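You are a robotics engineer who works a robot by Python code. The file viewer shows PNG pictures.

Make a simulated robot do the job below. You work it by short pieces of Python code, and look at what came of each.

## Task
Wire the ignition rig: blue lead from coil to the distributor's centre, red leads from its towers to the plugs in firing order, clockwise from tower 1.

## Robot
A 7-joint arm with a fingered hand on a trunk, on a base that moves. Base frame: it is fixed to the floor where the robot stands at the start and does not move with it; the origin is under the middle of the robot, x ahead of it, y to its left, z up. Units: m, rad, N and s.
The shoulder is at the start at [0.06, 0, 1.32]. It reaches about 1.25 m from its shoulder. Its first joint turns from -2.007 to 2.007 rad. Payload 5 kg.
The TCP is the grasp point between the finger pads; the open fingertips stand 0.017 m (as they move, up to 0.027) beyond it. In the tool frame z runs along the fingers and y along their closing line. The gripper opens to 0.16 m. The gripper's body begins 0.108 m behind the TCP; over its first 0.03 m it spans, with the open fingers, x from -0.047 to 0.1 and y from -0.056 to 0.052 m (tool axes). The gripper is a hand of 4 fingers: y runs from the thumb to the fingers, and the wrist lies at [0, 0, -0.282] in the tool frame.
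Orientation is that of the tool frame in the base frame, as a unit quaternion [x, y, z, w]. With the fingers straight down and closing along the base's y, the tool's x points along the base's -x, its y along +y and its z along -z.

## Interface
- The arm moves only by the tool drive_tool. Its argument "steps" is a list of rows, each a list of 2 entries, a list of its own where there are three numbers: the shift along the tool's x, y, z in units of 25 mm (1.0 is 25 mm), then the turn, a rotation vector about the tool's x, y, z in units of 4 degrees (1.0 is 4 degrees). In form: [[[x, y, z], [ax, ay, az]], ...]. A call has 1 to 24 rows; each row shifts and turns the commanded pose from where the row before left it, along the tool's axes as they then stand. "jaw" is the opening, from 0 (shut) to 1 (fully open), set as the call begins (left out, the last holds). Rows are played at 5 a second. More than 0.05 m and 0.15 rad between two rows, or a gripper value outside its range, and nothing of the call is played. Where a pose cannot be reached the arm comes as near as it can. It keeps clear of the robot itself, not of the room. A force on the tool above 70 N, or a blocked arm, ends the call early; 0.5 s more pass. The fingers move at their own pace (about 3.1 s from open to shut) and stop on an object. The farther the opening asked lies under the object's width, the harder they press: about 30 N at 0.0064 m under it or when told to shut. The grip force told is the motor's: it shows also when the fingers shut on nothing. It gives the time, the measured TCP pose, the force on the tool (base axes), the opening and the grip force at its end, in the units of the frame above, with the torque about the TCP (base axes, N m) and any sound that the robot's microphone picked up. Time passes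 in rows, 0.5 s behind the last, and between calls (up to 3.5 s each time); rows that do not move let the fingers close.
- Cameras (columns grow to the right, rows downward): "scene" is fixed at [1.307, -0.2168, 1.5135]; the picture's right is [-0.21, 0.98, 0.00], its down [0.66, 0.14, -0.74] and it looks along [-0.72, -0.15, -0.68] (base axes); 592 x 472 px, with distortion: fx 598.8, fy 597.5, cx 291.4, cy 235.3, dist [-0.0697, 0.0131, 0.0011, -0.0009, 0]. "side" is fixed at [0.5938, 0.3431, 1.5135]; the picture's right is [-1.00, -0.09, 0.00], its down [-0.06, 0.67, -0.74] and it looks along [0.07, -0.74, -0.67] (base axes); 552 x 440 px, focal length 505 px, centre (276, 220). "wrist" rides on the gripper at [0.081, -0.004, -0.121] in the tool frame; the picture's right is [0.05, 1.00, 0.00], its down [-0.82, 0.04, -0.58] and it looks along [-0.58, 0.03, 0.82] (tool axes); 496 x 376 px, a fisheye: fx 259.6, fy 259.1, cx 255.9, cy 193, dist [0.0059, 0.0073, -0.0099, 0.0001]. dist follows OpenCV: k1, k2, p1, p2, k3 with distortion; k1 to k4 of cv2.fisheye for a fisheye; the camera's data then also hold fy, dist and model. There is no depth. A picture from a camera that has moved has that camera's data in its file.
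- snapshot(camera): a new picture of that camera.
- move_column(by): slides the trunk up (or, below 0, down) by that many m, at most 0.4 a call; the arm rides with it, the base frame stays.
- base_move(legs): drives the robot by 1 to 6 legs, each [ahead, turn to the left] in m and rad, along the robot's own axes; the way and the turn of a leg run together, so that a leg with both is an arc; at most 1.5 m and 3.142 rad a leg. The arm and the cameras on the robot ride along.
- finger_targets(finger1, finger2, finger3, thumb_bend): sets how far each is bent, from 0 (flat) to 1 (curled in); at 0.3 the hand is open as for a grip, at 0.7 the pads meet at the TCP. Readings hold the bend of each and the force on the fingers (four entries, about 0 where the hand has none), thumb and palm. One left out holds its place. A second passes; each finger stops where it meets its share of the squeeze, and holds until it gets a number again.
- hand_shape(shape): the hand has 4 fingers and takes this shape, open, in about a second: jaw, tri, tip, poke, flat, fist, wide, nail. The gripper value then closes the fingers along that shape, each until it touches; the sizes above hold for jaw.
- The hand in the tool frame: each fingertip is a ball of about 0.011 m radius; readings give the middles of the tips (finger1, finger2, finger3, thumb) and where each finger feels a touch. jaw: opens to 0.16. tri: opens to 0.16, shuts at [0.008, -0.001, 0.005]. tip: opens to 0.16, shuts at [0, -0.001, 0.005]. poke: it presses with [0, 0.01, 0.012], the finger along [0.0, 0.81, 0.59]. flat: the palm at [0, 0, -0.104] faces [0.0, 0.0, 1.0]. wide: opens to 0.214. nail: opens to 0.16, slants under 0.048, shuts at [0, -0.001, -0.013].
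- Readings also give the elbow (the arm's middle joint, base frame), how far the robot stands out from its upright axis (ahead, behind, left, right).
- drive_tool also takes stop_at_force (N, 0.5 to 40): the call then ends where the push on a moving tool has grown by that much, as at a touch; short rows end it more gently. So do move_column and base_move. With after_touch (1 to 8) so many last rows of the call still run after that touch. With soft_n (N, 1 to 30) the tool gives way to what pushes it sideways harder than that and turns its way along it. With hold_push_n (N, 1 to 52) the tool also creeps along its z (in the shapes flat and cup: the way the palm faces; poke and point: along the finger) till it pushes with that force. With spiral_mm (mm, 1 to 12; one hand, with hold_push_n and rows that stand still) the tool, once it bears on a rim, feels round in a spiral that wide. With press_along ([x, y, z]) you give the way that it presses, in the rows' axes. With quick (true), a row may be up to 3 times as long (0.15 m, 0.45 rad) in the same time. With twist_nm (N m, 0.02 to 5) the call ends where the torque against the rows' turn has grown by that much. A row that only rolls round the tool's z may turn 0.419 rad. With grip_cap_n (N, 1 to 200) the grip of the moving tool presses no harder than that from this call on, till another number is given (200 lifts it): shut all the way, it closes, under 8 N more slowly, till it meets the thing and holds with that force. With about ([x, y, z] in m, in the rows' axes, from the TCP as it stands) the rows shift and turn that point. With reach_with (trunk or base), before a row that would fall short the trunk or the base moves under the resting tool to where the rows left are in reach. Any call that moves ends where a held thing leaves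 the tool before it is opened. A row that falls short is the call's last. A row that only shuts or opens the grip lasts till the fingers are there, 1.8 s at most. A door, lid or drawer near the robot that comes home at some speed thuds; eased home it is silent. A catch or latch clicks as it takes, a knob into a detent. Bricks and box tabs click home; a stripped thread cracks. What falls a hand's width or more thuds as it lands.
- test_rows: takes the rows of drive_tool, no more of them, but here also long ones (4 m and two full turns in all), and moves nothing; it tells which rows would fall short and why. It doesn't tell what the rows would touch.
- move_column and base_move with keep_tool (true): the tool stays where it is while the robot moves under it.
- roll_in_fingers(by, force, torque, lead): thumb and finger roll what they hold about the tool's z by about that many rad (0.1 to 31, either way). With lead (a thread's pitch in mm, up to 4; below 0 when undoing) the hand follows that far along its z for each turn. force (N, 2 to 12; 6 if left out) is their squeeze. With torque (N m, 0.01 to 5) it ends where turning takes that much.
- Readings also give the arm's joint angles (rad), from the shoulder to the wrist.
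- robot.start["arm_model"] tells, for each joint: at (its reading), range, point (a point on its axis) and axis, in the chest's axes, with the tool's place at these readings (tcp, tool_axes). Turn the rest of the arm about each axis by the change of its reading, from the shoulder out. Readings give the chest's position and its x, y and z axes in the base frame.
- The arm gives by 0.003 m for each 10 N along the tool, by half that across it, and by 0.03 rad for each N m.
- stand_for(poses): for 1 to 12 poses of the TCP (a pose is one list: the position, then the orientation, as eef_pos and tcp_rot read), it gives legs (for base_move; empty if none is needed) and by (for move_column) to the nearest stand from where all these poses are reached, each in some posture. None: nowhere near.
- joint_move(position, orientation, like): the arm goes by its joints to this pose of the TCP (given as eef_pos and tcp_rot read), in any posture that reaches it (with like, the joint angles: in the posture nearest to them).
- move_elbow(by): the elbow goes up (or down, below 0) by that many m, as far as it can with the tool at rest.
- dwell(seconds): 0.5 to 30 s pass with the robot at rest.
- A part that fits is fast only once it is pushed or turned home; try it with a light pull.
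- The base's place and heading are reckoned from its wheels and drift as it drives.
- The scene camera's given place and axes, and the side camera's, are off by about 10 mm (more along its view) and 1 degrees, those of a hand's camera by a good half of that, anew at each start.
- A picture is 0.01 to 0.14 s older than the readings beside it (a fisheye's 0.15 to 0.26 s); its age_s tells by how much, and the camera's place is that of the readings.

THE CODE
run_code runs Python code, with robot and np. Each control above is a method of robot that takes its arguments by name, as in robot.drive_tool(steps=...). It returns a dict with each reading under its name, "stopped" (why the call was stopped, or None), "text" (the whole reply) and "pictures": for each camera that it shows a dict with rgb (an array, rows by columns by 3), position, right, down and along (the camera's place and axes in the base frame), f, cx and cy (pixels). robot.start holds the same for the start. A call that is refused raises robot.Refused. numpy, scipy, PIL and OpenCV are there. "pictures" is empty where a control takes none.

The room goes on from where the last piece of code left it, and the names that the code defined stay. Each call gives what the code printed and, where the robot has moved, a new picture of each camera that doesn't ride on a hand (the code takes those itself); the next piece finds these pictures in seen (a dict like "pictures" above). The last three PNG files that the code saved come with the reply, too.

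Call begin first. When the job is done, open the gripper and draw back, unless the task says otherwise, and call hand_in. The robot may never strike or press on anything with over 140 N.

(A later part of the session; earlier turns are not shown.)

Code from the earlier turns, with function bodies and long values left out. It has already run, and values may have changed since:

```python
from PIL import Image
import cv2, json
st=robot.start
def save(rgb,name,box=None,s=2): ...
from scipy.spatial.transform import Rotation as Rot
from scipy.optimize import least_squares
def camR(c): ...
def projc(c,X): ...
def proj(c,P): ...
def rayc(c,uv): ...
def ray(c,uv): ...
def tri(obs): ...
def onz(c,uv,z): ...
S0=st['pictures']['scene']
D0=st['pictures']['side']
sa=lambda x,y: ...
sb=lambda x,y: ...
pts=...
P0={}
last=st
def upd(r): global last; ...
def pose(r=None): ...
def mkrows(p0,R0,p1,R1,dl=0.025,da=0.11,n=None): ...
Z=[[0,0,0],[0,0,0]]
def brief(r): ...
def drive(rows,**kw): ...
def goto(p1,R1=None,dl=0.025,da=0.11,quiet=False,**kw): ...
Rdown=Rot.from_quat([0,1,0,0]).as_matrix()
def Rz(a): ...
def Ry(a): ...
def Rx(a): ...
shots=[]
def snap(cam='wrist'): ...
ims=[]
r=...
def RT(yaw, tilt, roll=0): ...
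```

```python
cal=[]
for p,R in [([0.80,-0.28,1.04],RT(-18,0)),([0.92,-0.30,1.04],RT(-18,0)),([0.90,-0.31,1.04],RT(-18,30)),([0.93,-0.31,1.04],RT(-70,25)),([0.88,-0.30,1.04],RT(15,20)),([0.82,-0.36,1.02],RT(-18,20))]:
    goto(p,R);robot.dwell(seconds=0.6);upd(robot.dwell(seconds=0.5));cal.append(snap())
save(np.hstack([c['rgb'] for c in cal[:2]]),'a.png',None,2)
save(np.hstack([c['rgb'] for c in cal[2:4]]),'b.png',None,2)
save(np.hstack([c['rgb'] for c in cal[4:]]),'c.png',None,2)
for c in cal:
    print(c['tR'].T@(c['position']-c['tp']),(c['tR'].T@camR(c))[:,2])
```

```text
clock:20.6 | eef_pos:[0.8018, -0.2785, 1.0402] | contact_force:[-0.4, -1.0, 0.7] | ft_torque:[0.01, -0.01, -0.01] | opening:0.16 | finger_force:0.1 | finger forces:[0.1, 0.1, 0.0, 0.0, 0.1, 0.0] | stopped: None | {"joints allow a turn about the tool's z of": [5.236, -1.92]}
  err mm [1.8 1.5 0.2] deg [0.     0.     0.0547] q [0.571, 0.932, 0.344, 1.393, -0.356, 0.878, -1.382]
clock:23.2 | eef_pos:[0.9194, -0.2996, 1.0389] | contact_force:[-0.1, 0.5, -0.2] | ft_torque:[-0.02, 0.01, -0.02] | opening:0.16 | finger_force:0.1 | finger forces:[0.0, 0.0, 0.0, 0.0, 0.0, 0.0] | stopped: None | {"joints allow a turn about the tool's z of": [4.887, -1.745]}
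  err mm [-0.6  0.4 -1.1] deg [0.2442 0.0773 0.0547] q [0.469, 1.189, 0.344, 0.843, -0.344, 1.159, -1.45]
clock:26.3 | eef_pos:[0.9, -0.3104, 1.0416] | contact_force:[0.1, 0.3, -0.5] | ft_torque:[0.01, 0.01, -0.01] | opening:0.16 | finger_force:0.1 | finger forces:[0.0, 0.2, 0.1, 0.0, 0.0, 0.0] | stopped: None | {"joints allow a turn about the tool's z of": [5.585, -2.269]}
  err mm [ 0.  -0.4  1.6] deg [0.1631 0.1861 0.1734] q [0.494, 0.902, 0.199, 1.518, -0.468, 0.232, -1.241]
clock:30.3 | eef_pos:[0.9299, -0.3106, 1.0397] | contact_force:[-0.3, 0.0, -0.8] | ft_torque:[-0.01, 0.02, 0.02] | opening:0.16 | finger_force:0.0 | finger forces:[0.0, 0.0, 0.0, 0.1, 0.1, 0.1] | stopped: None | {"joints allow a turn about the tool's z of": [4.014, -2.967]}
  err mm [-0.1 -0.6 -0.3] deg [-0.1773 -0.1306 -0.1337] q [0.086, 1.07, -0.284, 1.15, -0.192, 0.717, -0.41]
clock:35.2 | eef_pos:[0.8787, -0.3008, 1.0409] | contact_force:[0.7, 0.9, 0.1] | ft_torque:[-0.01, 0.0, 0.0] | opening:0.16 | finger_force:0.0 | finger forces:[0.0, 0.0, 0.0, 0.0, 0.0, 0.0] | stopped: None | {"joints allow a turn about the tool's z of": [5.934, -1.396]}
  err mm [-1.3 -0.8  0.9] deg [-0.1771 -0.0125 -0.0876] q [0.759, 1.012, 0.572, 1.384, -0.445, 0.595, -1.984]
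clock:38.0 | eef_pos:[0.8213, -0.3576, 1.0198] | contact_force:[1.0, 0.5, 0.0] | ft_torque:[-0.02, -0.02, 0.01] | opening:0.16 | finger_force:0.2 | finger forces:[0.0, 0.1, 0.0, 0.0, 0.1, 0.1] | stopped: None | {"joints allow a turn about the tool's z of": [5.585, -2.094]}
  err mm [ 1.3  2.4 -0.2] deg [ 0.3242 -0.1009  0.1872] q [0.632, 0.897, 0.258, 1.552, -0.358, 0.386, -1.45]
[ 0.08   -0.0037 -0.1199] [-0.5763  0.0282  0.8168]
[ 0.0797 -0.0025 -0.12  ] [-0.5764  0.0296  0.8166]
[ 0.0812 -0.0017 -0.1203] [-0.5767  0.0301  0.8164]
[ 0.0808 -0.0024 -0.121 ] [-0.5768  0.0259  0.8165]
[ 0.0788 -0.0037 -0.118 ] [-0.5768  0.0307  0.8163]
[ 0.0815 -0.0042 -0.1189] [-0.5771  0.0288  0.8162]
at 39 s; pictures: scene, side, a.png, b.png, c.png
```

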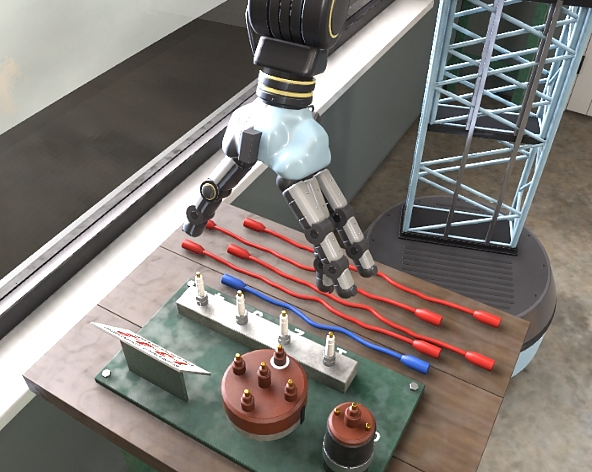

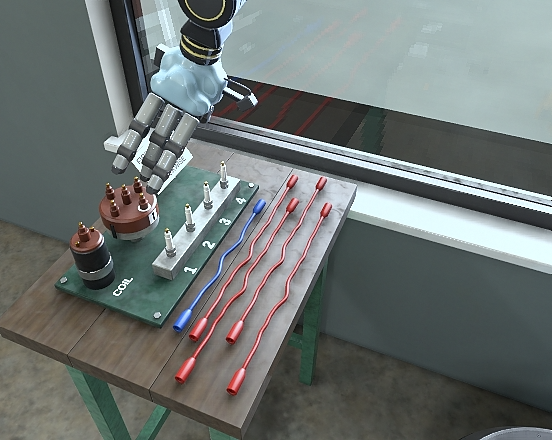

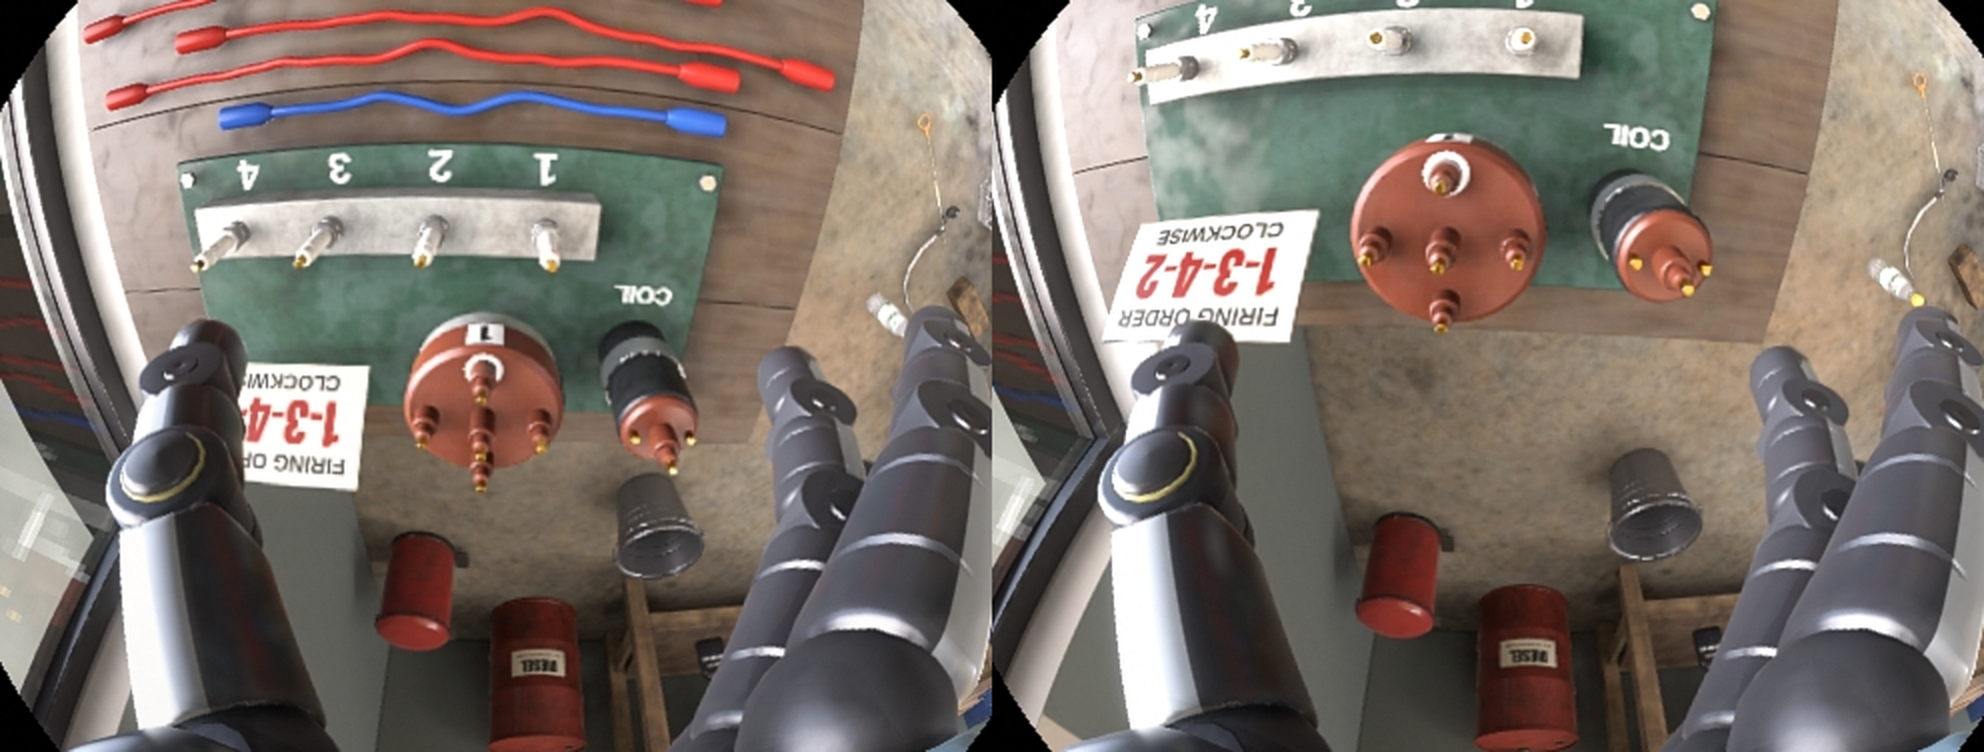

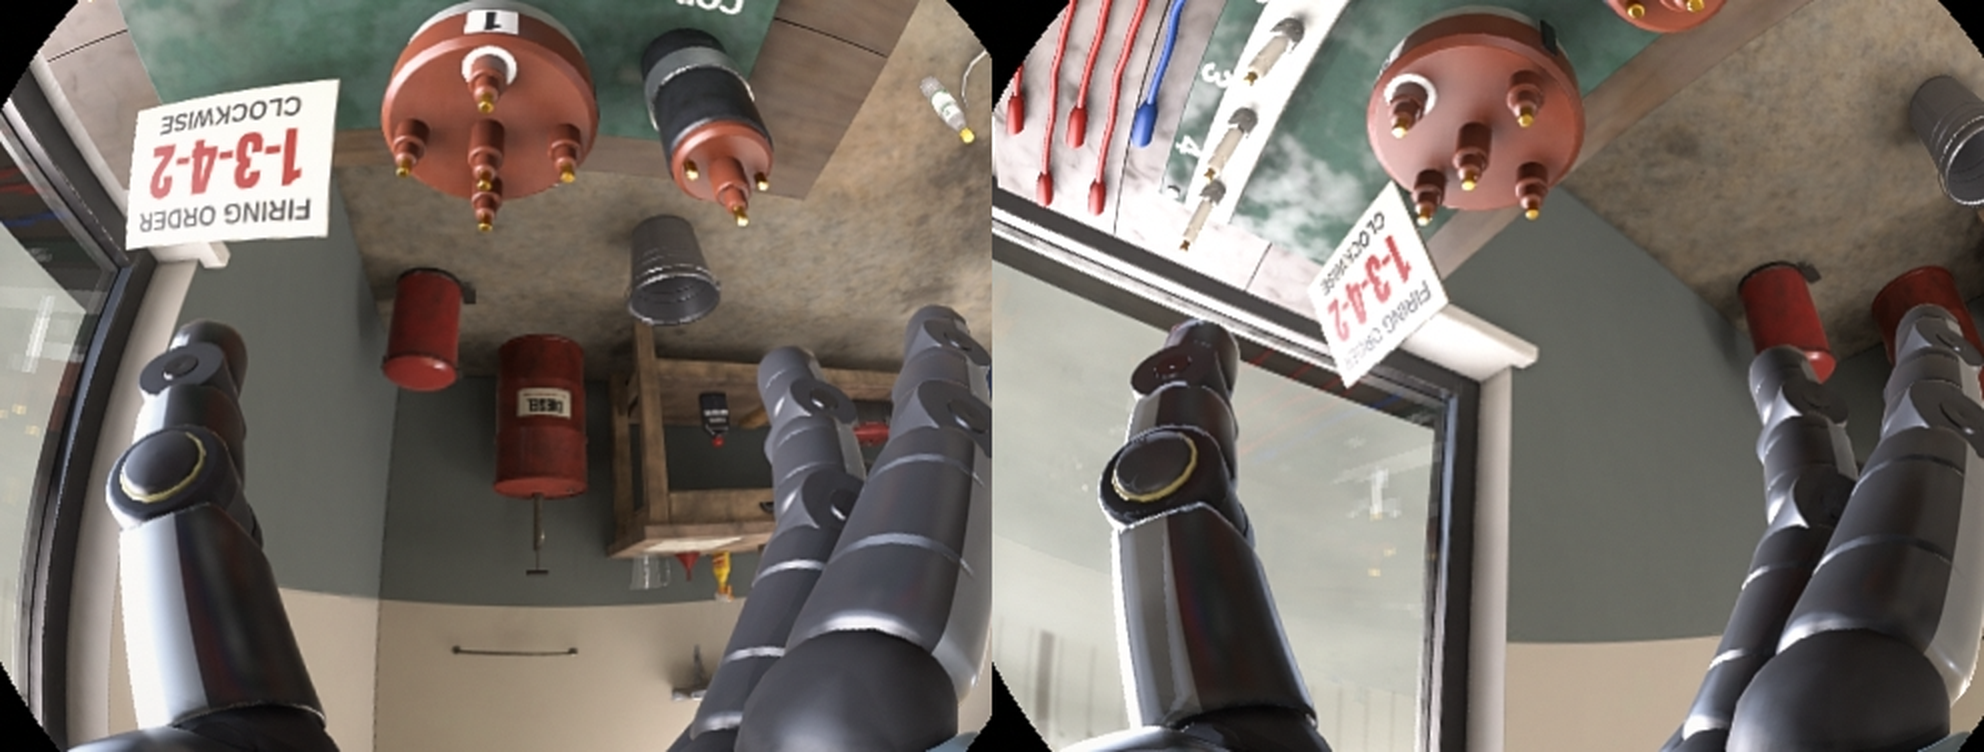

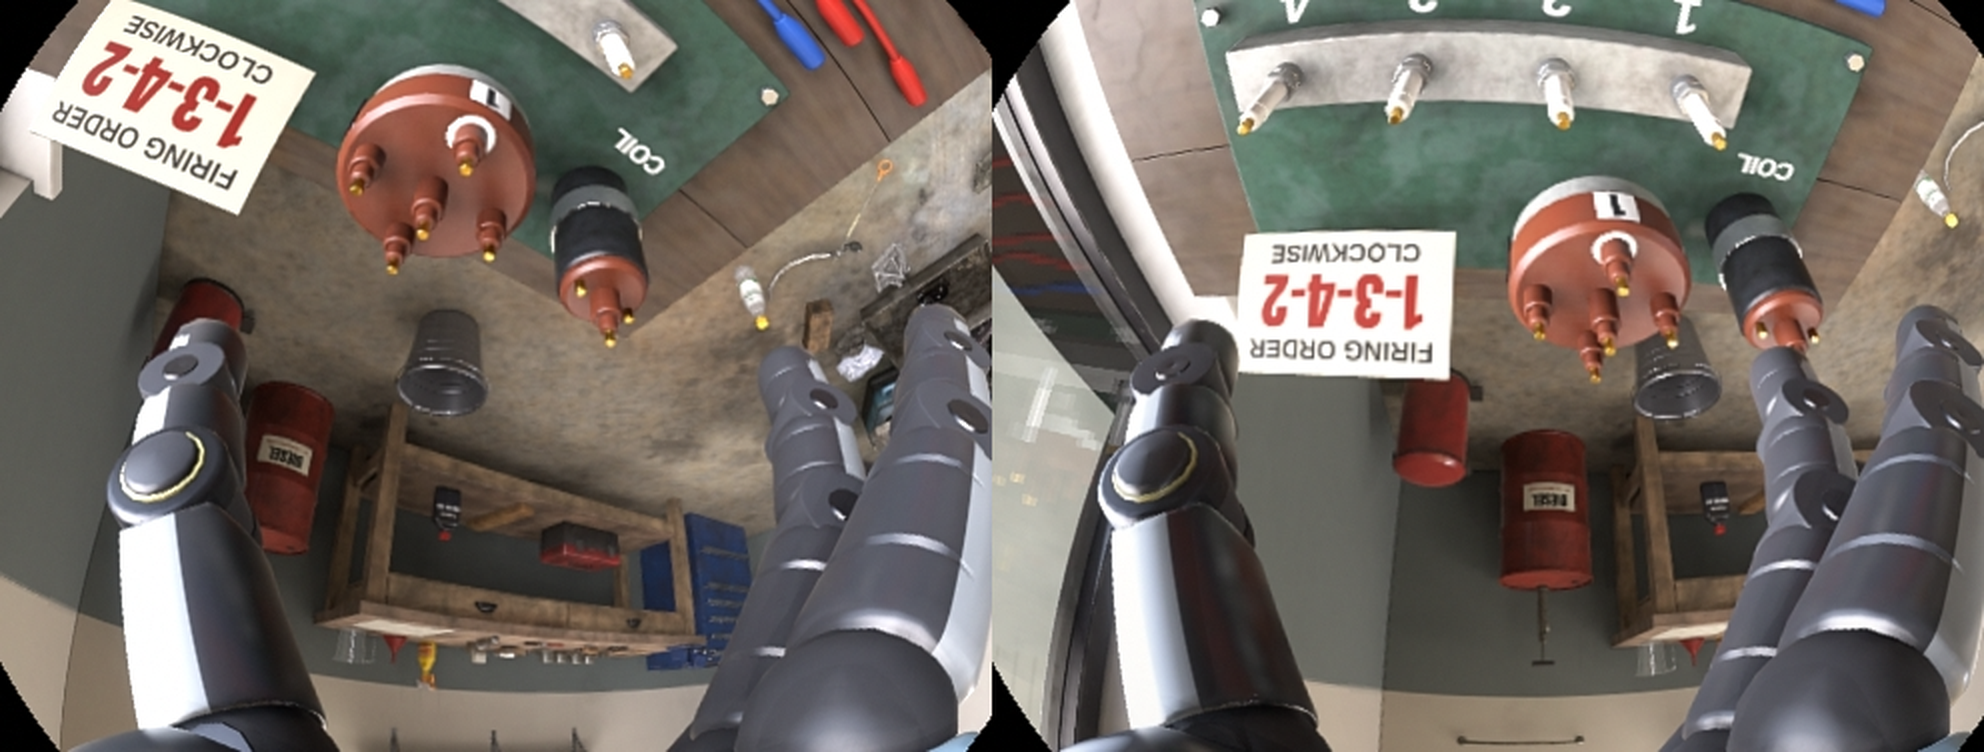

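```python
def L(x,y): return ((x%992)/2-.5+0.25,y/2-.5+0.25)
clicks={0:{'P4':(198,267),'P3':(301,263),'P2':(421,262),'P1':(552,266),'T1':(482,398),'TC':(481,456),'Tb':(480,486),'Tc':(420,445),'Ta':(542,449),'coil':(672,469),'boltA':(708,183),'boltB':(187,180),'cs1':(636,440),'cs2':(691,440)},
1:{'P4':(1136,77),'P3':(1246,54),'P2':(1377,37),'P1':(1527,37),'T1':(1442,188),'TC':(1439,267),'Tb':(1441,326),'Tc':(1367,260),'Ta':(1518,264),'coil':(1689,289),'boltA':(1701,11),'boltB':(1144,32),'cs1':(1636,263),'cs2':(1706,269)},
2:{'T1':(486,104),'TC':(484,184),'Tb':(485,226),'Tc':(403,171),'Ta':(568,176),'coil':(741,219),'cs1':(692,173),'cs2':(763,184)},
3:{'T1':(1401,130),'TC':(1468,183),'Tb':(1533,213),'Tc':(1424,218),'Ta':(1527,119),'P4':(1185,245),'P3':(1212,173),'P2':(1251,77),'cs1':(1637,10)},
4:{'P1':(627,73),'T1':(466,169),'TC':(423,234),'Tb':(392,269),'Tc':(356,187),'Ta':(489,255),'coil':(611,341),'boltA':(769,96),'cs1':(580,289),'cs2':(629,318)},
5:{'P4':(1244,128),'P3':(1395,118),'P2':(1564,121),'P1':(1719,142),'T1':(1623,290),'TC':(1609,349),'Tb':(1595,377),'Tc':(1539,333),'Ta':(1671,340),'boltA':(1855,62),'boltB':(1211,17),'cs1':(1762,335),'cs2':(1816,337)}}
def yel(c,uv,rad=4):
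    im=c['rgb'].astype(float);u,v=uv
    for it in range(3):
        yy,xx=np.mgrid[:im.shape[0],:im.shape[1]]
        m=(xx-u)**2+(yy-v)**2<rad**2
        px=im[m]; s=(px[:,1]-px[:,2])/(px.sum(1)+30)
        w=np.clip(s-0.09,0,0.08)
        if w.sum()<0.05: return np.array(uv)
        u=(xx[m]*w).sum()/w.sum();v=(yy[m]*w).sum()/w.sum()
    return np.array([u,v])
obs=[]
for i,d in clicks.items():
    for k,xy in d.items():
        uv=np.array(L(*xy))
        u2=uv if k.startswith('bolt') else yel(cal[i],uv)
        obs.append((cal[i],k,u2))
S0['name']='scene';D0['name']='side'
for k,(a,b) in pts.items():
    if k in clicks[0]:
        for c,uv in((S0,np.array(sa(*a))+1/6),(D0,np.array(sb(*b))+1/7)):
            obs.append((c,k,uv if k.startswith('bolt') else yel(c,uv,3)))
names=list(clicks[0])
Pc0=np.array([0.081,-0.004,-0.121]);Rc0=np.mean([c['tR'].T@camR(c) for c in cal],0);u,s,vt=np.linalg.svd(Rc0);Rc0=u@vt
def fix(c,x,mode='cam'):
    d=dict(c); o={'wrist':0,'scene':6,'side':12}[c['name']]
    R=camR(c);p=c['position']
    if c['name']=='wrist' and mode!='cam':
        R2=c['tR']@Rc0;p2=c['tp']+c['tR']@Pc0
        if mode=='tcp':R,p=R2,p2
        else: p=(p+p2)/2; R=R@Rot.from_rotvec(Rot.from_matrix(R.T@R2).as_rotvec()/2).as_matrix()
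    d['position']=p+R@x[o:o+3];R=R@Rot.from_rotvec(x[o+3:o+6]).as_matrix()
    d['right'],d['down'],d['along']=R.T
    return d
def BA(obs,names,mode):
    def res(x):
        P=dict(zip(names,x[18:].reshape(-1,3)));cache={};r=[]
        for c,k,uv in obs:
            if id(c) not in cache:cache[id(c)]=fix(c,x,mode)
            r+=list((proj(cache[id(c)],P[k])[0]-uv)/0.5)
        r+=list(x[:18]/np.array([.004]*3+[.008]*3+([.01]*3+[.015]*3)*2))
        return np.array(r)
    x0=np.r_[np.zeros(18),np.concatenate([tri([(c,uv) for c,k,uv in obs if k==n])[0] for n in names])]
    s=least_squares(res,x0,loss='soft_l1',x_scale=0.01)
    r=res(s.x)[:-18].reshape(-1,2)*0.5
    return s.x,r
for mode in ['cam','tcp','avg']:
    x,r=BA(obs,names,mode);print(mode,'rms',np.sqrt((r**2).mean()),x[:6],x[6:12],x[12:18])
    for n,p in zip(names,x[18:].reshape(-1,3)):print('  ',n,p)
```

```text
cam rms 0.6503116553581002 [ 0.0029 -0.0034  0.0006 -0.0134 -0.0022  0.0049] [ 0.0001 -0.0004 -0.0042 -0.0102  0.006  -0.0009] [ 0.003   0.0046 -0.0021 -0.0139  0.0047 -0.0004]
   P4 [ 0.7688 -0.4619  0.8967]
   P3 [ 0.7905 -0.3952  0.8973]
   P2 [ 0.8123 -0.3285  0.8976]
   P1 [ 0.8336 -0.2615  0.8979]
   T1 [ 0.889  -0.3164  0.9257]
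   TC [ 0.9234 -0.3275  0.9346]
   Tb [ 0.958  -0.3389  0.926 ]
   Tc [ 0.9122 -0.3621  0.9259]
   Ta [ 0.9342 -0.2934  0.9262]
   coil [ 0.9582 -0.2175  0.9419]
   boltA [ 0.8325 -0.1435  0.8144]
   boltB [ 0.7177 -0.5003  0.8151]
   cs1 [ 0.9539 -0.2353  0.9123]
   cs2 [ 0.9661 -0.1976  0.9117]
tcp rms 0.46236501153411613 [ 0.0052 -0.0021  0.0023 -0.0175 -0.0131  0.0026] [ 0.0004 -0.0007  0.0018 -0.0089  0.0054  0.0078] [-0.0017  0.0066  0.0061 -0.0078  0.0068  0.0029]
   P4 [ 0.7697 -0.4608  0.9022]
   P3 [ 0.7916 -0.3949  0.9023]
   P2 [ 0.8134 -0.3291  0.9019]
   P1 [ 0.8345 -0.2632  0.9021]
   T1 [ 0.8891 -0.3176  0.9298]
   TC [ 0.923  -0.3286  0.9386]
   Tb [ 0.9571 -0.3404  0.9304]
   Tc [ 0.9118 -0.3629  0.9302]
   Ta [ 0.9339 -0.2951  0.9301]
   coil [ 0.958  -0.2204  0.9451]
   boltA [ 0.8343 -0.1474  0.8187]
   boltB [ 0.7192 -0.4992  0.8222]
   cs1 [ 0.9534 -0.2382  0.9163]
   cs2 [ 0.9654 -0.2016  0.9158]
avg rms 0.5134528200888108 [ 0.004  -0.003   0.0015 -0.0162 -0.0071  0.0033] [ 0.0009 -0.0008 -0.0011 -0.0101  0.0048  0.0032] [ 0.0011  0.0056  0.0021 -0.0109  0.0052  0.0009]
   P4 [ 0.7694 -0.4614  0.8994]
   P3 [ 0.7912 -0.3951  0.8997]
   P2 [ 0.8129 -0.3288  0.8997]
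   P1 [ 0.8341 -0.2623  0.8998]
   T1 [ 0.8891 -0.3169  0.9277]
   TC [ 0.9233 -0.3279  0.9365]
   Tb [ 0.9576 -0.3394  0.9282]
   Tc [ 0.9121 -0.3624  0.9279]
   Ta [ 0.9341 -0.2941  0.9281]
   coil [ 0.9581 -0.2187  0.9435]
   boltA [ 0.8334 -0.1454  0.8164]
   boltB [ 0.7187 -0.4998  0.8184]
   cs1 [ 0.9535 -0.2366  0.9144]
   cs2 [ 0.9658 -0.1995  0.9136]
at 39 s; pictures: none, as the robot has not moved
```

```python
am=st['arm_model']
def fk(r):
    q=np.array(r['joint angles']);R=np.eye(3);t=np.zeros(3)
    for a,p,ax,qq in zip(am['at'],am['point'],am['axis'],q):
        ax=np.array(ax)/np.linalg.norm(ax);Ri=Rot.from_rotvec(ax*(qq-a)).as_matrix();p=np.array(p)
        t=t+R@(p-Ri@p);R=R@Ri
    return R@np.array(am['tcp'])+t+np.array(r['chest position']),R@np.array(am['tool_axes']).T
out=[]
for i in range(8):
    drive([[[0,0.4,0],[0,0,0]],Z]);r=drive([[[0,-0.4,0],[0,0,0]],Z,Z,Z]);c=snap()
    p,R=pose()
    print(p,Rot.from_matrix(R@RT(-18,20).T).as_rotvec()*57.3,'cam',c['position']-camR(c)@Rc0.T@Pc0,Rot.from_matrix(camR(c)@Rc0.T@RT(-18,20).T).as_rotvec()*57.3,'fk',fk(r)[0],yel(c,(315.3,144.7)))
```

```text
[ 0.821  -0.3581  1.0166] [0.0994 0.049  0.2563] cam [ 0.8223 -0.3572  1.0166] [0.0868 0.0898 0.3447] fk [ 0.8205 -0.3578  1.0179] [314.5082 143.4562]
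[ 0.8211 -0.3577  1.0176] [0.0994 0.049  0.2563] cam [ 0.8224 -0.3569  1.0171] [0.0732 0.0859 0.3564] fk [ 0.821  -0.3568  1.0181] [314.5302 142.9333]
[ 0.8221 -0.3582  1.0181] [0.0994 0.049  0.2563] cam [ 0.8209 -0.3576  1.0181] [0.2206 0.1021 0.2856] fk [ 0.8206 -0.3574  1.018 ] [314.1507 142.8057]
[ 0.8201 -0.3588  1.0172] [0.0994 0.049  0.2563] cam [ 0.8206 -0.3581  1.0176] [0.2148 0.1006 0.2872] fk [ 0.8215 -0.3582  1.0191] [315.3444 143.1023]
[ 0.8209 -0.3589  1.0193] [0.0994 0.049  0.2563] cam [ 0.8208 -0.3578  1.0184] [0.2178 0.1028 0.2828] fk [ 0.8205 -0.3578  1.0182] [314.5445 142.3614]
[ 0.8218 -0.3593  1.0196] [0.0994 0.049  0.2563] cam [ 0.8212 -0.3579  1.0186] [0.2189 0.1021 0.2806] fk [ 0.821  -0.3584  1.0189] [314.741  142.3753]
[ 0.8213 -0.3577  1.0191] [0.0994 0.049  0.2563] cam [ 0.8209 -0.3577  1.018 ] [0.2162 0.1028 0.2806] fk [ 0.8215 -0.3586  1.0191] [314.4718 142.9742]
[ 0.8207 -0.3589  1.0195] [0.0994 0.049  0.2563] cam [ 0.8211 -0.3575  1.0184] [0.2064 0.0873 0.287 ] fk [ 0.8222 -0.3572  1.0193] [314.7057 142.7906]
at 52 s; pictures: scene, side
```

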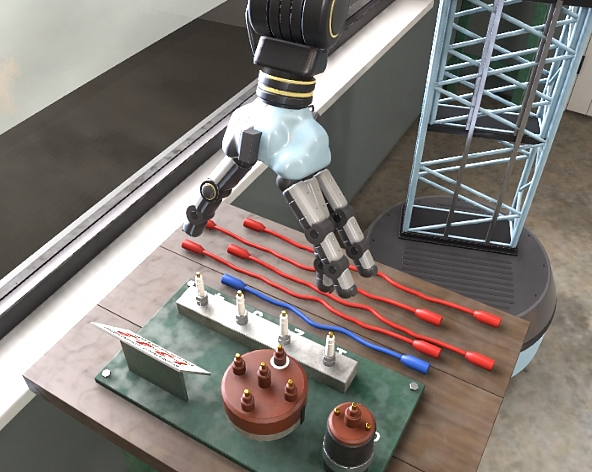

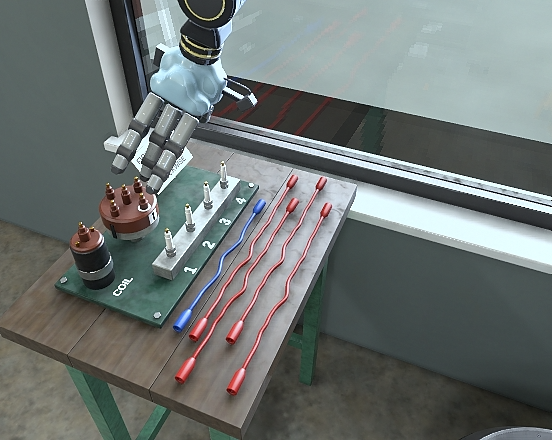

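```python
cal2=[]
for p,R in [([0.86,-0.33,1.03],RT(45,0)),([0.90,-0.30,1.02],RT(-18,45)),([0.88,-0.27,1.02],RT(-60,10)),([0.89,-0.27,1.02],RT(-108,25)),([0.88,-0.33,1.03],RT(-108,0)),([0.86,-0.33,1.03],RT(-160,-10)),([0.84,-0.33,1.03],RT(-198,-25)),([0.80,-0.33,1.03],RT(-108,10)),([0.76,-0.33,1.0],RT(-50,35))]:
    t=robot.test_rows(steps=mkrows(*pose(),np.array(p),R,n=6))
    if 'every row' not in t['text']: print(t['text']);continue
    goto(p,R,quiet=True);upd(robot.dwell(seconds=0.8));cal2.append(snap());print(last['eef_pos'],last['joint angles'],last['contact_force'])
xc,_=BA(obs,names,'avg');PT=dict(zip(names,xc[18:].reshape(-1,3)))
def mark(c,P,s=2,col=(0,255,0),cf=None):
    im=cv2.resize(c['rgb'],None,fx=s,fy=s,interpolation=cv2.INTER_CUBIC)
    for uv in proj(cf or fix(c,xc,'avg'),np.array(P)):
        cv2.circle(im,(int(round((uv[0]+.5)*s-.5)),int(round((uv[1]+.5)*s-.5))),7,col,1)
    return im
ims=[mark(c,list(PT.values()),1.5) for c in cal2]
for i,n in enumerate('abc'):
    if ims[3*i:3*i+3]: Image.fromarray(np.hstack(ims[3*i:3*i+3])).save(n+'.png')
```

```text
[0.8597, -0.3278, 1.0298] [0.656, 1.129, 0.559, 1.089, -0.579, 1.073, -2.449] [0.2, 0.2, -0.6]
[0.9012, -0.3011, 1.0187] [0.328, 0.911, -0.033, 1.695, -0.161, -0.257, -1.428] [-0.2, 0.0, -0.1]
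[0.88, -0.27, 1.0202] [0.101, 1.019, -0.319, 1.257, 0.218, 0.775, -0.923] [1.0, 0.5, 1.3]
[0.8888, -0.2695, 1.0198] [-0.12, 1.239, -0.688, 1.007, 0.241, 1.075, 0.024] [0.1, -0.1, 0.4]
[0.8811, -0.3309, 1.0303] [0.182, 1.143, -0.454, 1.0, 0.469, 1.086, -0.298] [0.8, 0.3, -0.3]
[0.8601, -0.3304, 1.0299] [0.145, 1.054, -0.529, 1.25, 0.757, 0.911, 0.347] [0.9, 0.1, 0.2]
[0.8395, -0.3313, 1.0303] [0.061, 0.927, -0.522, 1.602, 1.108, 0.454, 0.609] [0.4, 0.6, 0.2]
[0.8006, -0.3291, 1.0306] [0.052, 1.012, -0.529, 1.346, 0.36, 0.873, -0.272] [-1.3, 0.4, -0.2]
[0.7599, -0.329, 1.0014] [-0.054, 0.895, -0.499, 1.88, -0.049, -0.063, -0.824] [0.1, 0.3, -0.3]
at 83 s; pictures: scene, side
```

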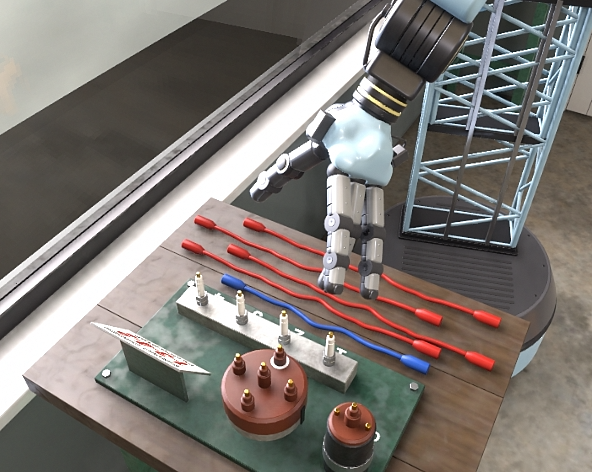

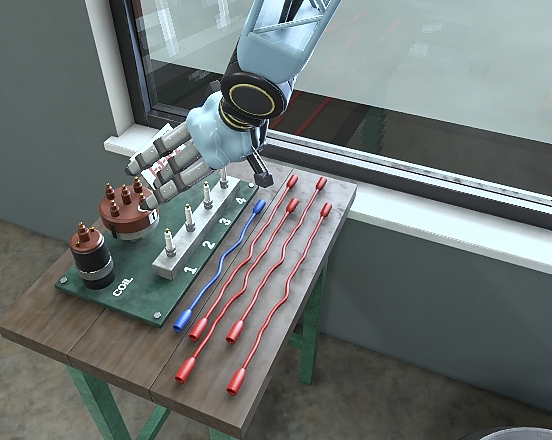

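```python
print(len(cal2))
obs2=list(obs)
for c in cal2:
    cf=fix(c,xc,'avg')
    for k,P in PT.items():
        if k.startswith('bolt'):continue
        uv=proj(cf,P)[0]
        if not(5<uv[0]<490 and 5<uv[1]<370):continue
        u2=yel(c,uv,5);u3=yel(c,u2,4)
        if np.allclose(u2,uv):continue
        obs2.append((c,k,u3))
print(len(obs),len(obs2))
def BA2(obs,names,x0=None):
    cams=[];
    for c,k,uv in obs:
        if not any(c is d for d in cams):cams.append(c)
    idx=[[i for i,o in enumerate(obs) if o[0] is c] for c in cams]
    nP=len(names)*3
    def res(x):
        P=dict(zip(names,x[18:18+nP].reshape(-1,3)));r=np.zeros((len(obs),2));e=x[18+nP:].reshape(-1,6)
        for j,c in enumerate(cams):
            d=fix(c,x,'avg')
            if c['name']=='wrist':
                dR=Rot.from_rotvec(e[j,3:]).as_matrix();R=dR@camR(d)
                d['position']=c['tp']+dR@(d['position']-c['tp'])+e[j,:3];d['right'],d['down'],d['along']=R.T
            r[idx[j]]=proj(d,np.array([P[obs[i][1]] for i in idx[j]]))-np.array([obs[i][2] for i in idx[j]])
        return np.r_[r.ravel()/0.4,x[:18]/np.array([.004]*3+[.01]*3+([.01]*3+[.015]*3)*2),(e/np.array([.0006]*3+[.002]*3)).ravel()]
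    x0=np.r_[x0,np.zeros(6*len(cams))]
    s=least_squares(res,x0,loss='soft_l1',x_scale=0.01)
    cov=np.linalg.inv(s.jac.T@s.jac)
    return s.x,res(s.x)[:2*len(obs)].reshape(-1,2)*0.4,np.sqrt(np.diag(cov))
x2,r2,sd=BA2(obs2,names,xc)
print('rms',np.sqrt((r2**2).mean()),[(o[0].get('id'),o[1],rr.round(1)) for o,rr in zip(obs2,r2) if np.abs(rr).max()>1.2])
keep=[o for o,rr in zip(obs2,r2) if np.abs(rr).max()<1.2]
x2,r2,sd=BA2(keep,names,x2[:18+3*len(names)])
print('rms',np.sqrt((r2**2).mean()));print(x2[:18].reshape(3,6));print(sd[:18].reshape(3,6))
xc=x2[:18];PT=dict(zip(names,x2[18:18+3*len(names)].reshape(-1,3)))
for (n,p),s_ in zip(PT.items(),sd[18:].reshape(-1,3)):print(n,p,s_)
print(x2[18+3*len(names):].reshape(-1,6))
ims=[mark(c,list(PT.values()),1.3) for c in cal2]
for i,n in enumerate(['d','e','f']):
    Image.fromarray(np.hstack(ims[3*i:3*i+3])).save(n+'.png')
```

```text
9
92 180
rms 0.3956170284349882 [(12, 'T1', array([-0. ,  1.5])), (14, 'Ta', array([0.6, 1.3])), (23, 'cs2', array([-0.4, -1.4])), (29, 'cs2', array([-0.5,  1.5])), (31, 'Tb', array([0.6, 1.5])), (31, 'cs2', array([-0.8, -1.5]))]
rms 0.3458654339897013
[[ 0.0029 -0.0027  0.0006 -0.015  -0.0046  0.0078]
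 [-0.0021 -0.0029 -0.0012 -0.0116  0.0088  0.0005]
 [ 0.0018  0.003   0.0009 -0.0143  0.0055  0.0036]]
[[0.0005 0.0007 0.0008 0.0021 0.0023 0.0024]
 [0.0026 0.0031 0.0028 0.0038 0.0034 0.0034]
 [0.005  0.0058 0.0037 0.0057 0.0051 0.0044]]
P4 [ 0.7684 -0.4612  0.8989] [0.0006 0.0008 0.001 ]
P3 [ 0.7901 -0.395   0.8991] [0.0004 0.0005 0.001 ]
P2 [ 0.8117 -0.3285  0.8993] [0.0004 0.0004 0.001 ]
P1 [ 0.8333 -0.2621  0.9006] [0.0004 0.0004 0.0009]
T1 [ 0.8882 -0.317   0.9284] [0.0003 0.0003 0.0009]
TC [ 0.9224 -0.3281  0.9368] [0.0004 0.0003 0.0009]
Tb [ 0.9568 -0.3396  0.9283] [0.0005 0.0004 0.0009]
Tc [ 0.9112 -0.3625  0.9283] [0.0004 0.0004 0.0009]
Ta [ 0.9335 -0.294   0.9288] [0.0004 0.0003 0.0009]
coil [ 0.9576 -0.2189  0.9443] [0.0006 0.0005 0.0009]
boltA [ 0.8328 -0.1447  0.8176] [0.0007 0.0008 0.0014]
boltB [ 0.7174 -0.4994  0.8177] [0.0009 0.0013 0.0017]
cs1 [ 0.9522 -0.2368  0.9162] [0.0005 0.0005 0.001 ]
cs2 [ 0.9645 -0.2001  0.9156] [0.0008 0.0006 0.0011]
[[-0.0002  0.0003  0.0001  0.0005 -0.0003 -0.0001]
 [-0.0001  0.     -0.0004 -0.0012  0.0015  0.0002]
 [-0.0002 -0.001   0.0005  0.0022 -0.0005 -0.0024]
 [-0.0004  0.0005 -0.0001  0.0003  0.0019  0.0022]
 [ 0.      0.0009 -0.0003  0.0003 -0.0005 -0.0001]
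 [-0.0002 -0.0001 -0.0002  0.0001 -0.0003 -0.0011]
 [ 0.     -0.      0.      0.     -0.     -0.    ]
 [-0.      0.     -0.      0.     -0.      0.    ]
 [-0.0001  0.0001 -0.0011 -0.0013  0.0004  0.0009]
 [ 0.     -0.0004  0.0012  0.0006 -0.0013 -0.0007]
 [ 0.0002 -0.0001  0.0003 -0.0017  0.0014  0.0038]
 [ 0.0007  0.0001  0.0026 -0.0005  0.0002  0.0055]
 [-0.0004 -0.0002  0.0004 -0.      0.0004 -0.0001]
 [ 0.0006 -0.0003  0.     -0.001  -0.0003 -0.0016]
 [ 0.      0.0004 -0.0002  0.0002 -0.     -0.0016]
 [ 0.0002 -0.0001 -0.0001 -0.0003  0.0002  0.0005]
 [ 0.0002 -0.0001 -0.0011  0.0009 -0.0004 -0.0004]]
at 83 s; pictures: d.png, e.png, f.png
```

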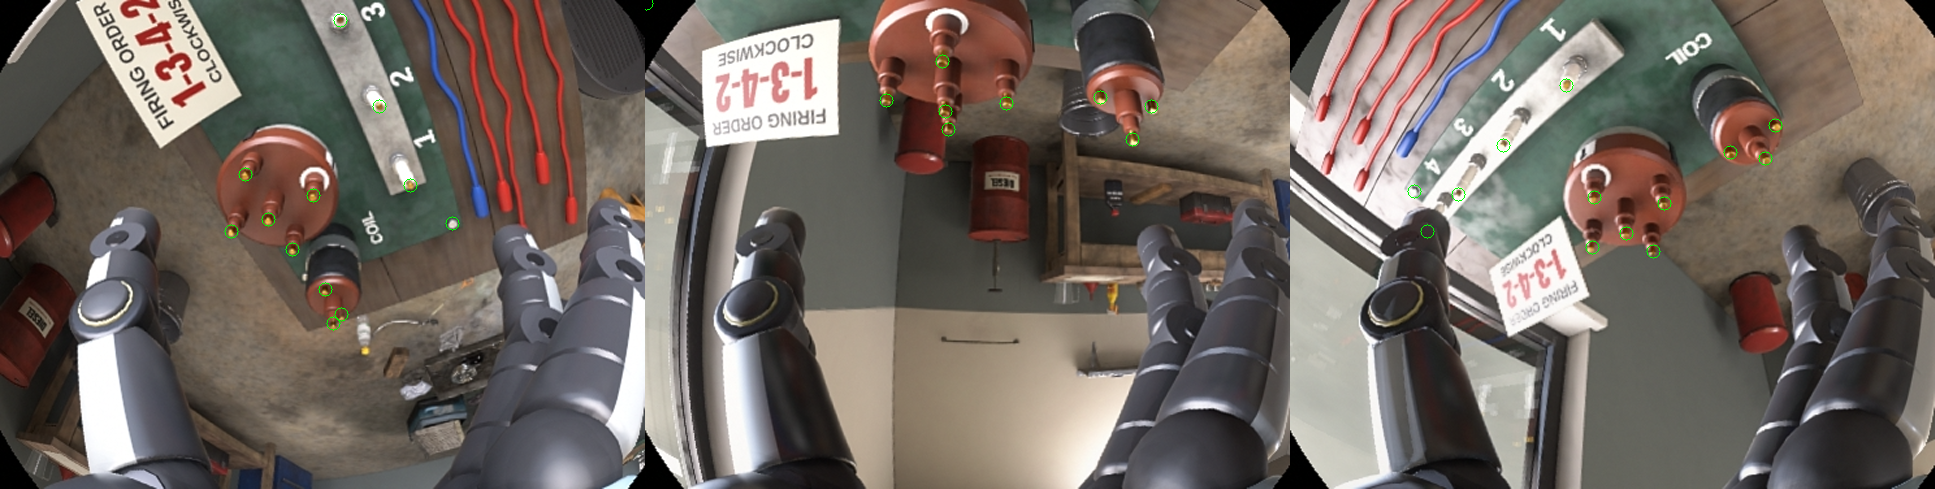

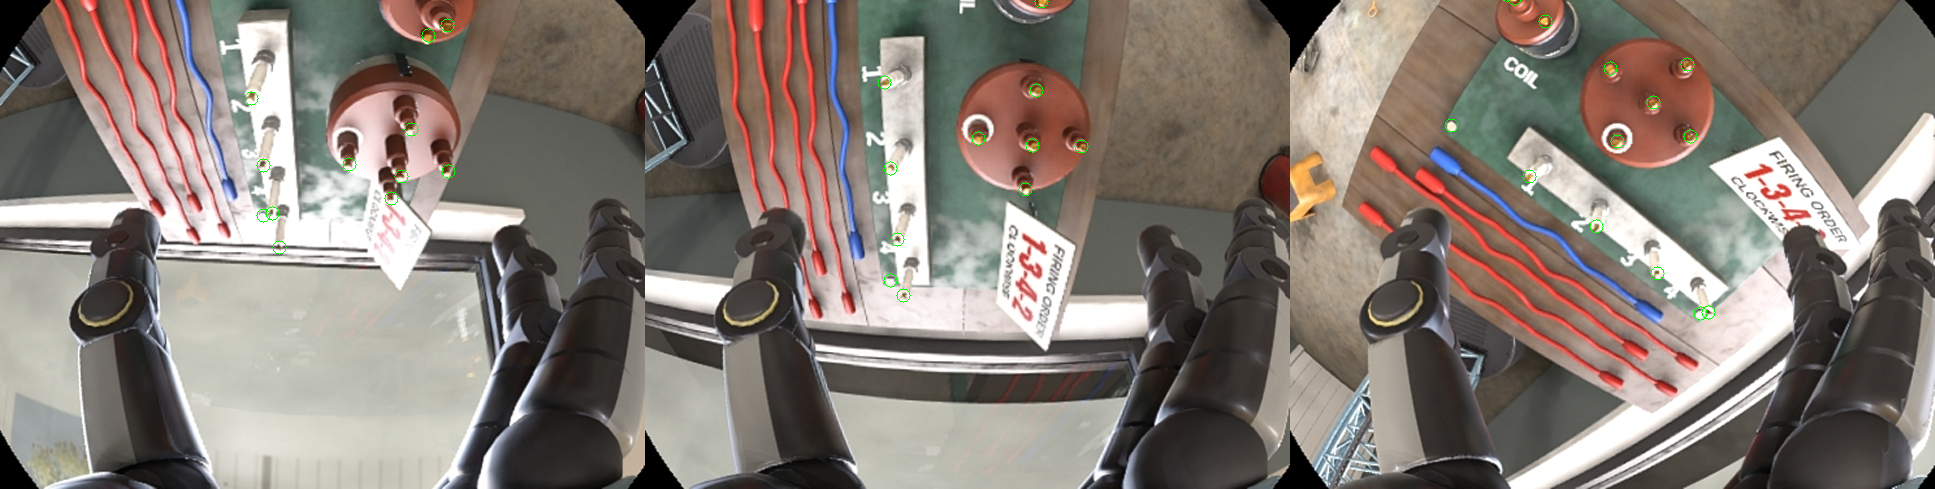

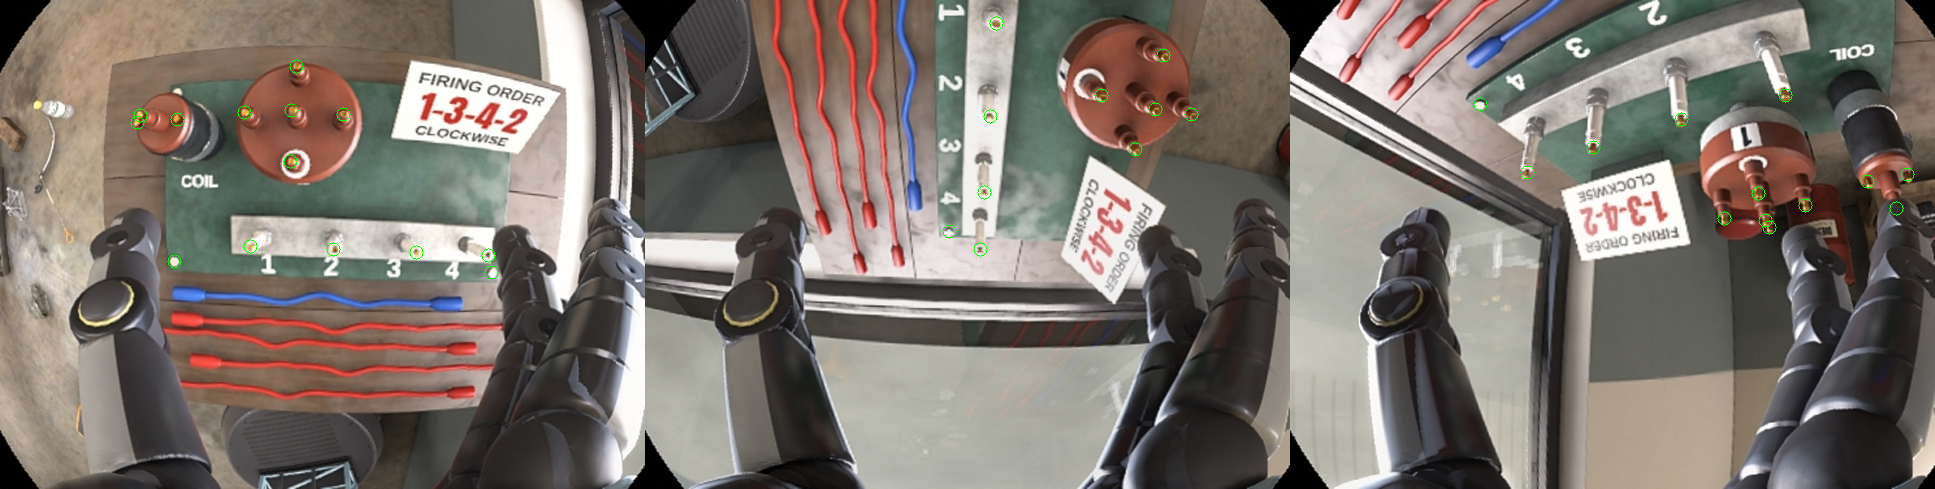

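```python
e1=np.array([np.cos(np.radians(-18)),np.sin(np.radians(-18)),0]);e2=np.array([-e1[1],e1[0],0]);ez=np.array([0,0,1.])
O=np.array([*PT['TC'][:2],0])
def W(a,b,z): return O+a*e1+b*e2+z*ez
def rig(P): P=np.asarray(P)-O; return np.array([P@e1,P@e2,P@ez]).T
for n,p in PT.items():print(n,rig(p))
F=lambda c:fix(c,xc,'avg')
def ortho(c,z,a=(-0.34,0.08),b=(-0.28,0.28),res=0.0005,grid=0.02):
    cf=F(c);A=np.arange(a[1],a[0],-res);B=np.arange(b[1],b[0],-res)
    AA,BB=np.meshgrid(A,B,indexing='ij')
    P=O+AA.reshape(-1,1)*e1+BB.reshape(-1,1)*e2+z*ez
    uv=proj(cf,P).reshape(*AA.shape,2).astype(np.float32)
    im=cv2.remap(c['rgb'],uv[...,0],uv[...,1],cv2.INTER_CUBIC)
    if grid:
        for g in np.arange(np.ceil(a[0]/grid)*grid,a[1],grid):
            y=int(round((a[1]-g)/res));im[y:y+1,::4]=(255,255,0);cv2.putText(im,f'{g*1000:.0f}',(2,y-2),0,0.4,(0,255,255),1)
        for g in np.arange(np.ceil(b[0]/grid)*grid,b[1],grid):
            x=int(round((b[1]-g)/res));im[::4,x:x+1]=(255,255,0);cv2.putText(im,f'{g*1000:.0f}',(x+2,12),0,0.4,(0,255,255),1)
    return im
def virt(c,P,half=0.05,n=600,up=ez,ret=False):
    # pinhole view centred on P with world up; +-half metres at P
    cf=F(c);d=P-cf['position'];D=np.linalg.norm(d);d=d/D
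    r=np.cross(d,up);r/=np.linalg.norm(r);dn=np.cross(d,r)
    g=(np.arange(n)-(n-1)/2)/(n/2)*half
    X,Y=np.meshgrid(g,g);Q=P+X.reshape(-1,1)*r+Y.reshape(-1,1)*dn
    uv=proj(cf,Q).reshape(n,n,2).astype(np.float32)
    im=cv2.remap(c['rgb'],uv[...,0],uv[...,1],cv2.INTER_CUBIC)
    v=dict(position=cf['position'],right=r,down=dn,along=d,f=D*(n/2)/half,cx=(n-1)/2,cy=(n-1)/2,rgb=im)
    return v if ret else im
goto(W(-0.17,0.12,0.99),RT(-18,0),quiet=True)
goto(W(-0.17,0.15,0.89),RT(-18,0));upd(robot.dwell(seconds=0.8));cA=snap()
Image.fromarray(ortho(cA,0.81,(-0.32,-0.13),(0.06,0.26),0.0002,0.01)).save('a.png')
save(cA['rgb'],'b.png')
Image.fromarray(ortho(cal2[6],0.81)).save('c.png')
```

```text
P4 [-0.1054 -0.1742  0.8989]
P3 [-0.1052 -0.1045  0.8991]
P2 [-0.1051 -0.0346  0.8993]
P1 [-0.1052  0.0352  0.9006]
T1 [-0.036   0.      0.9284]
TC [0.     0.     0.9368]
Tb [ 0.0362 -0.0003  0.9283]
Tc [-0.0001 -0.0362  0.9283]
Ta [-0.      0.0359  0.9288]
coil [-0.0003  0.1148  0.9443]
boltA [-0.1419  0.1468  0.8176]
boltB [-0.1421 -0.2262  0.8177]
cs1 [0.0001 0.096  0.9162]
cs2 [0.0004 0.1348 0.9156]
clock:86.2 | eef_pos:[0.8079, -0.1329, 0.8901] | contact_force:[1.5, -0.6, -0.2] | ft_torque:[0.01, -0.01, 0.0] | opening:0.16 | finger_force:0.0 | finger forces:[0.0, 0.0, 0.0, 0.0, 0.0, 0.0] | stopped: None | {"joints allow a turn about the tool's z of": [5.061, -2.269]}
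  err mm [0.7944 0.0279 0.1   ] deg [ 0.28    0.3036 -0.0584] q [0.258, 1.073, 0.124, 1.45, -0.175, 0.634, -1.311]
at 87 s; pictures: scene, side, a.png, b.png, c.png
```

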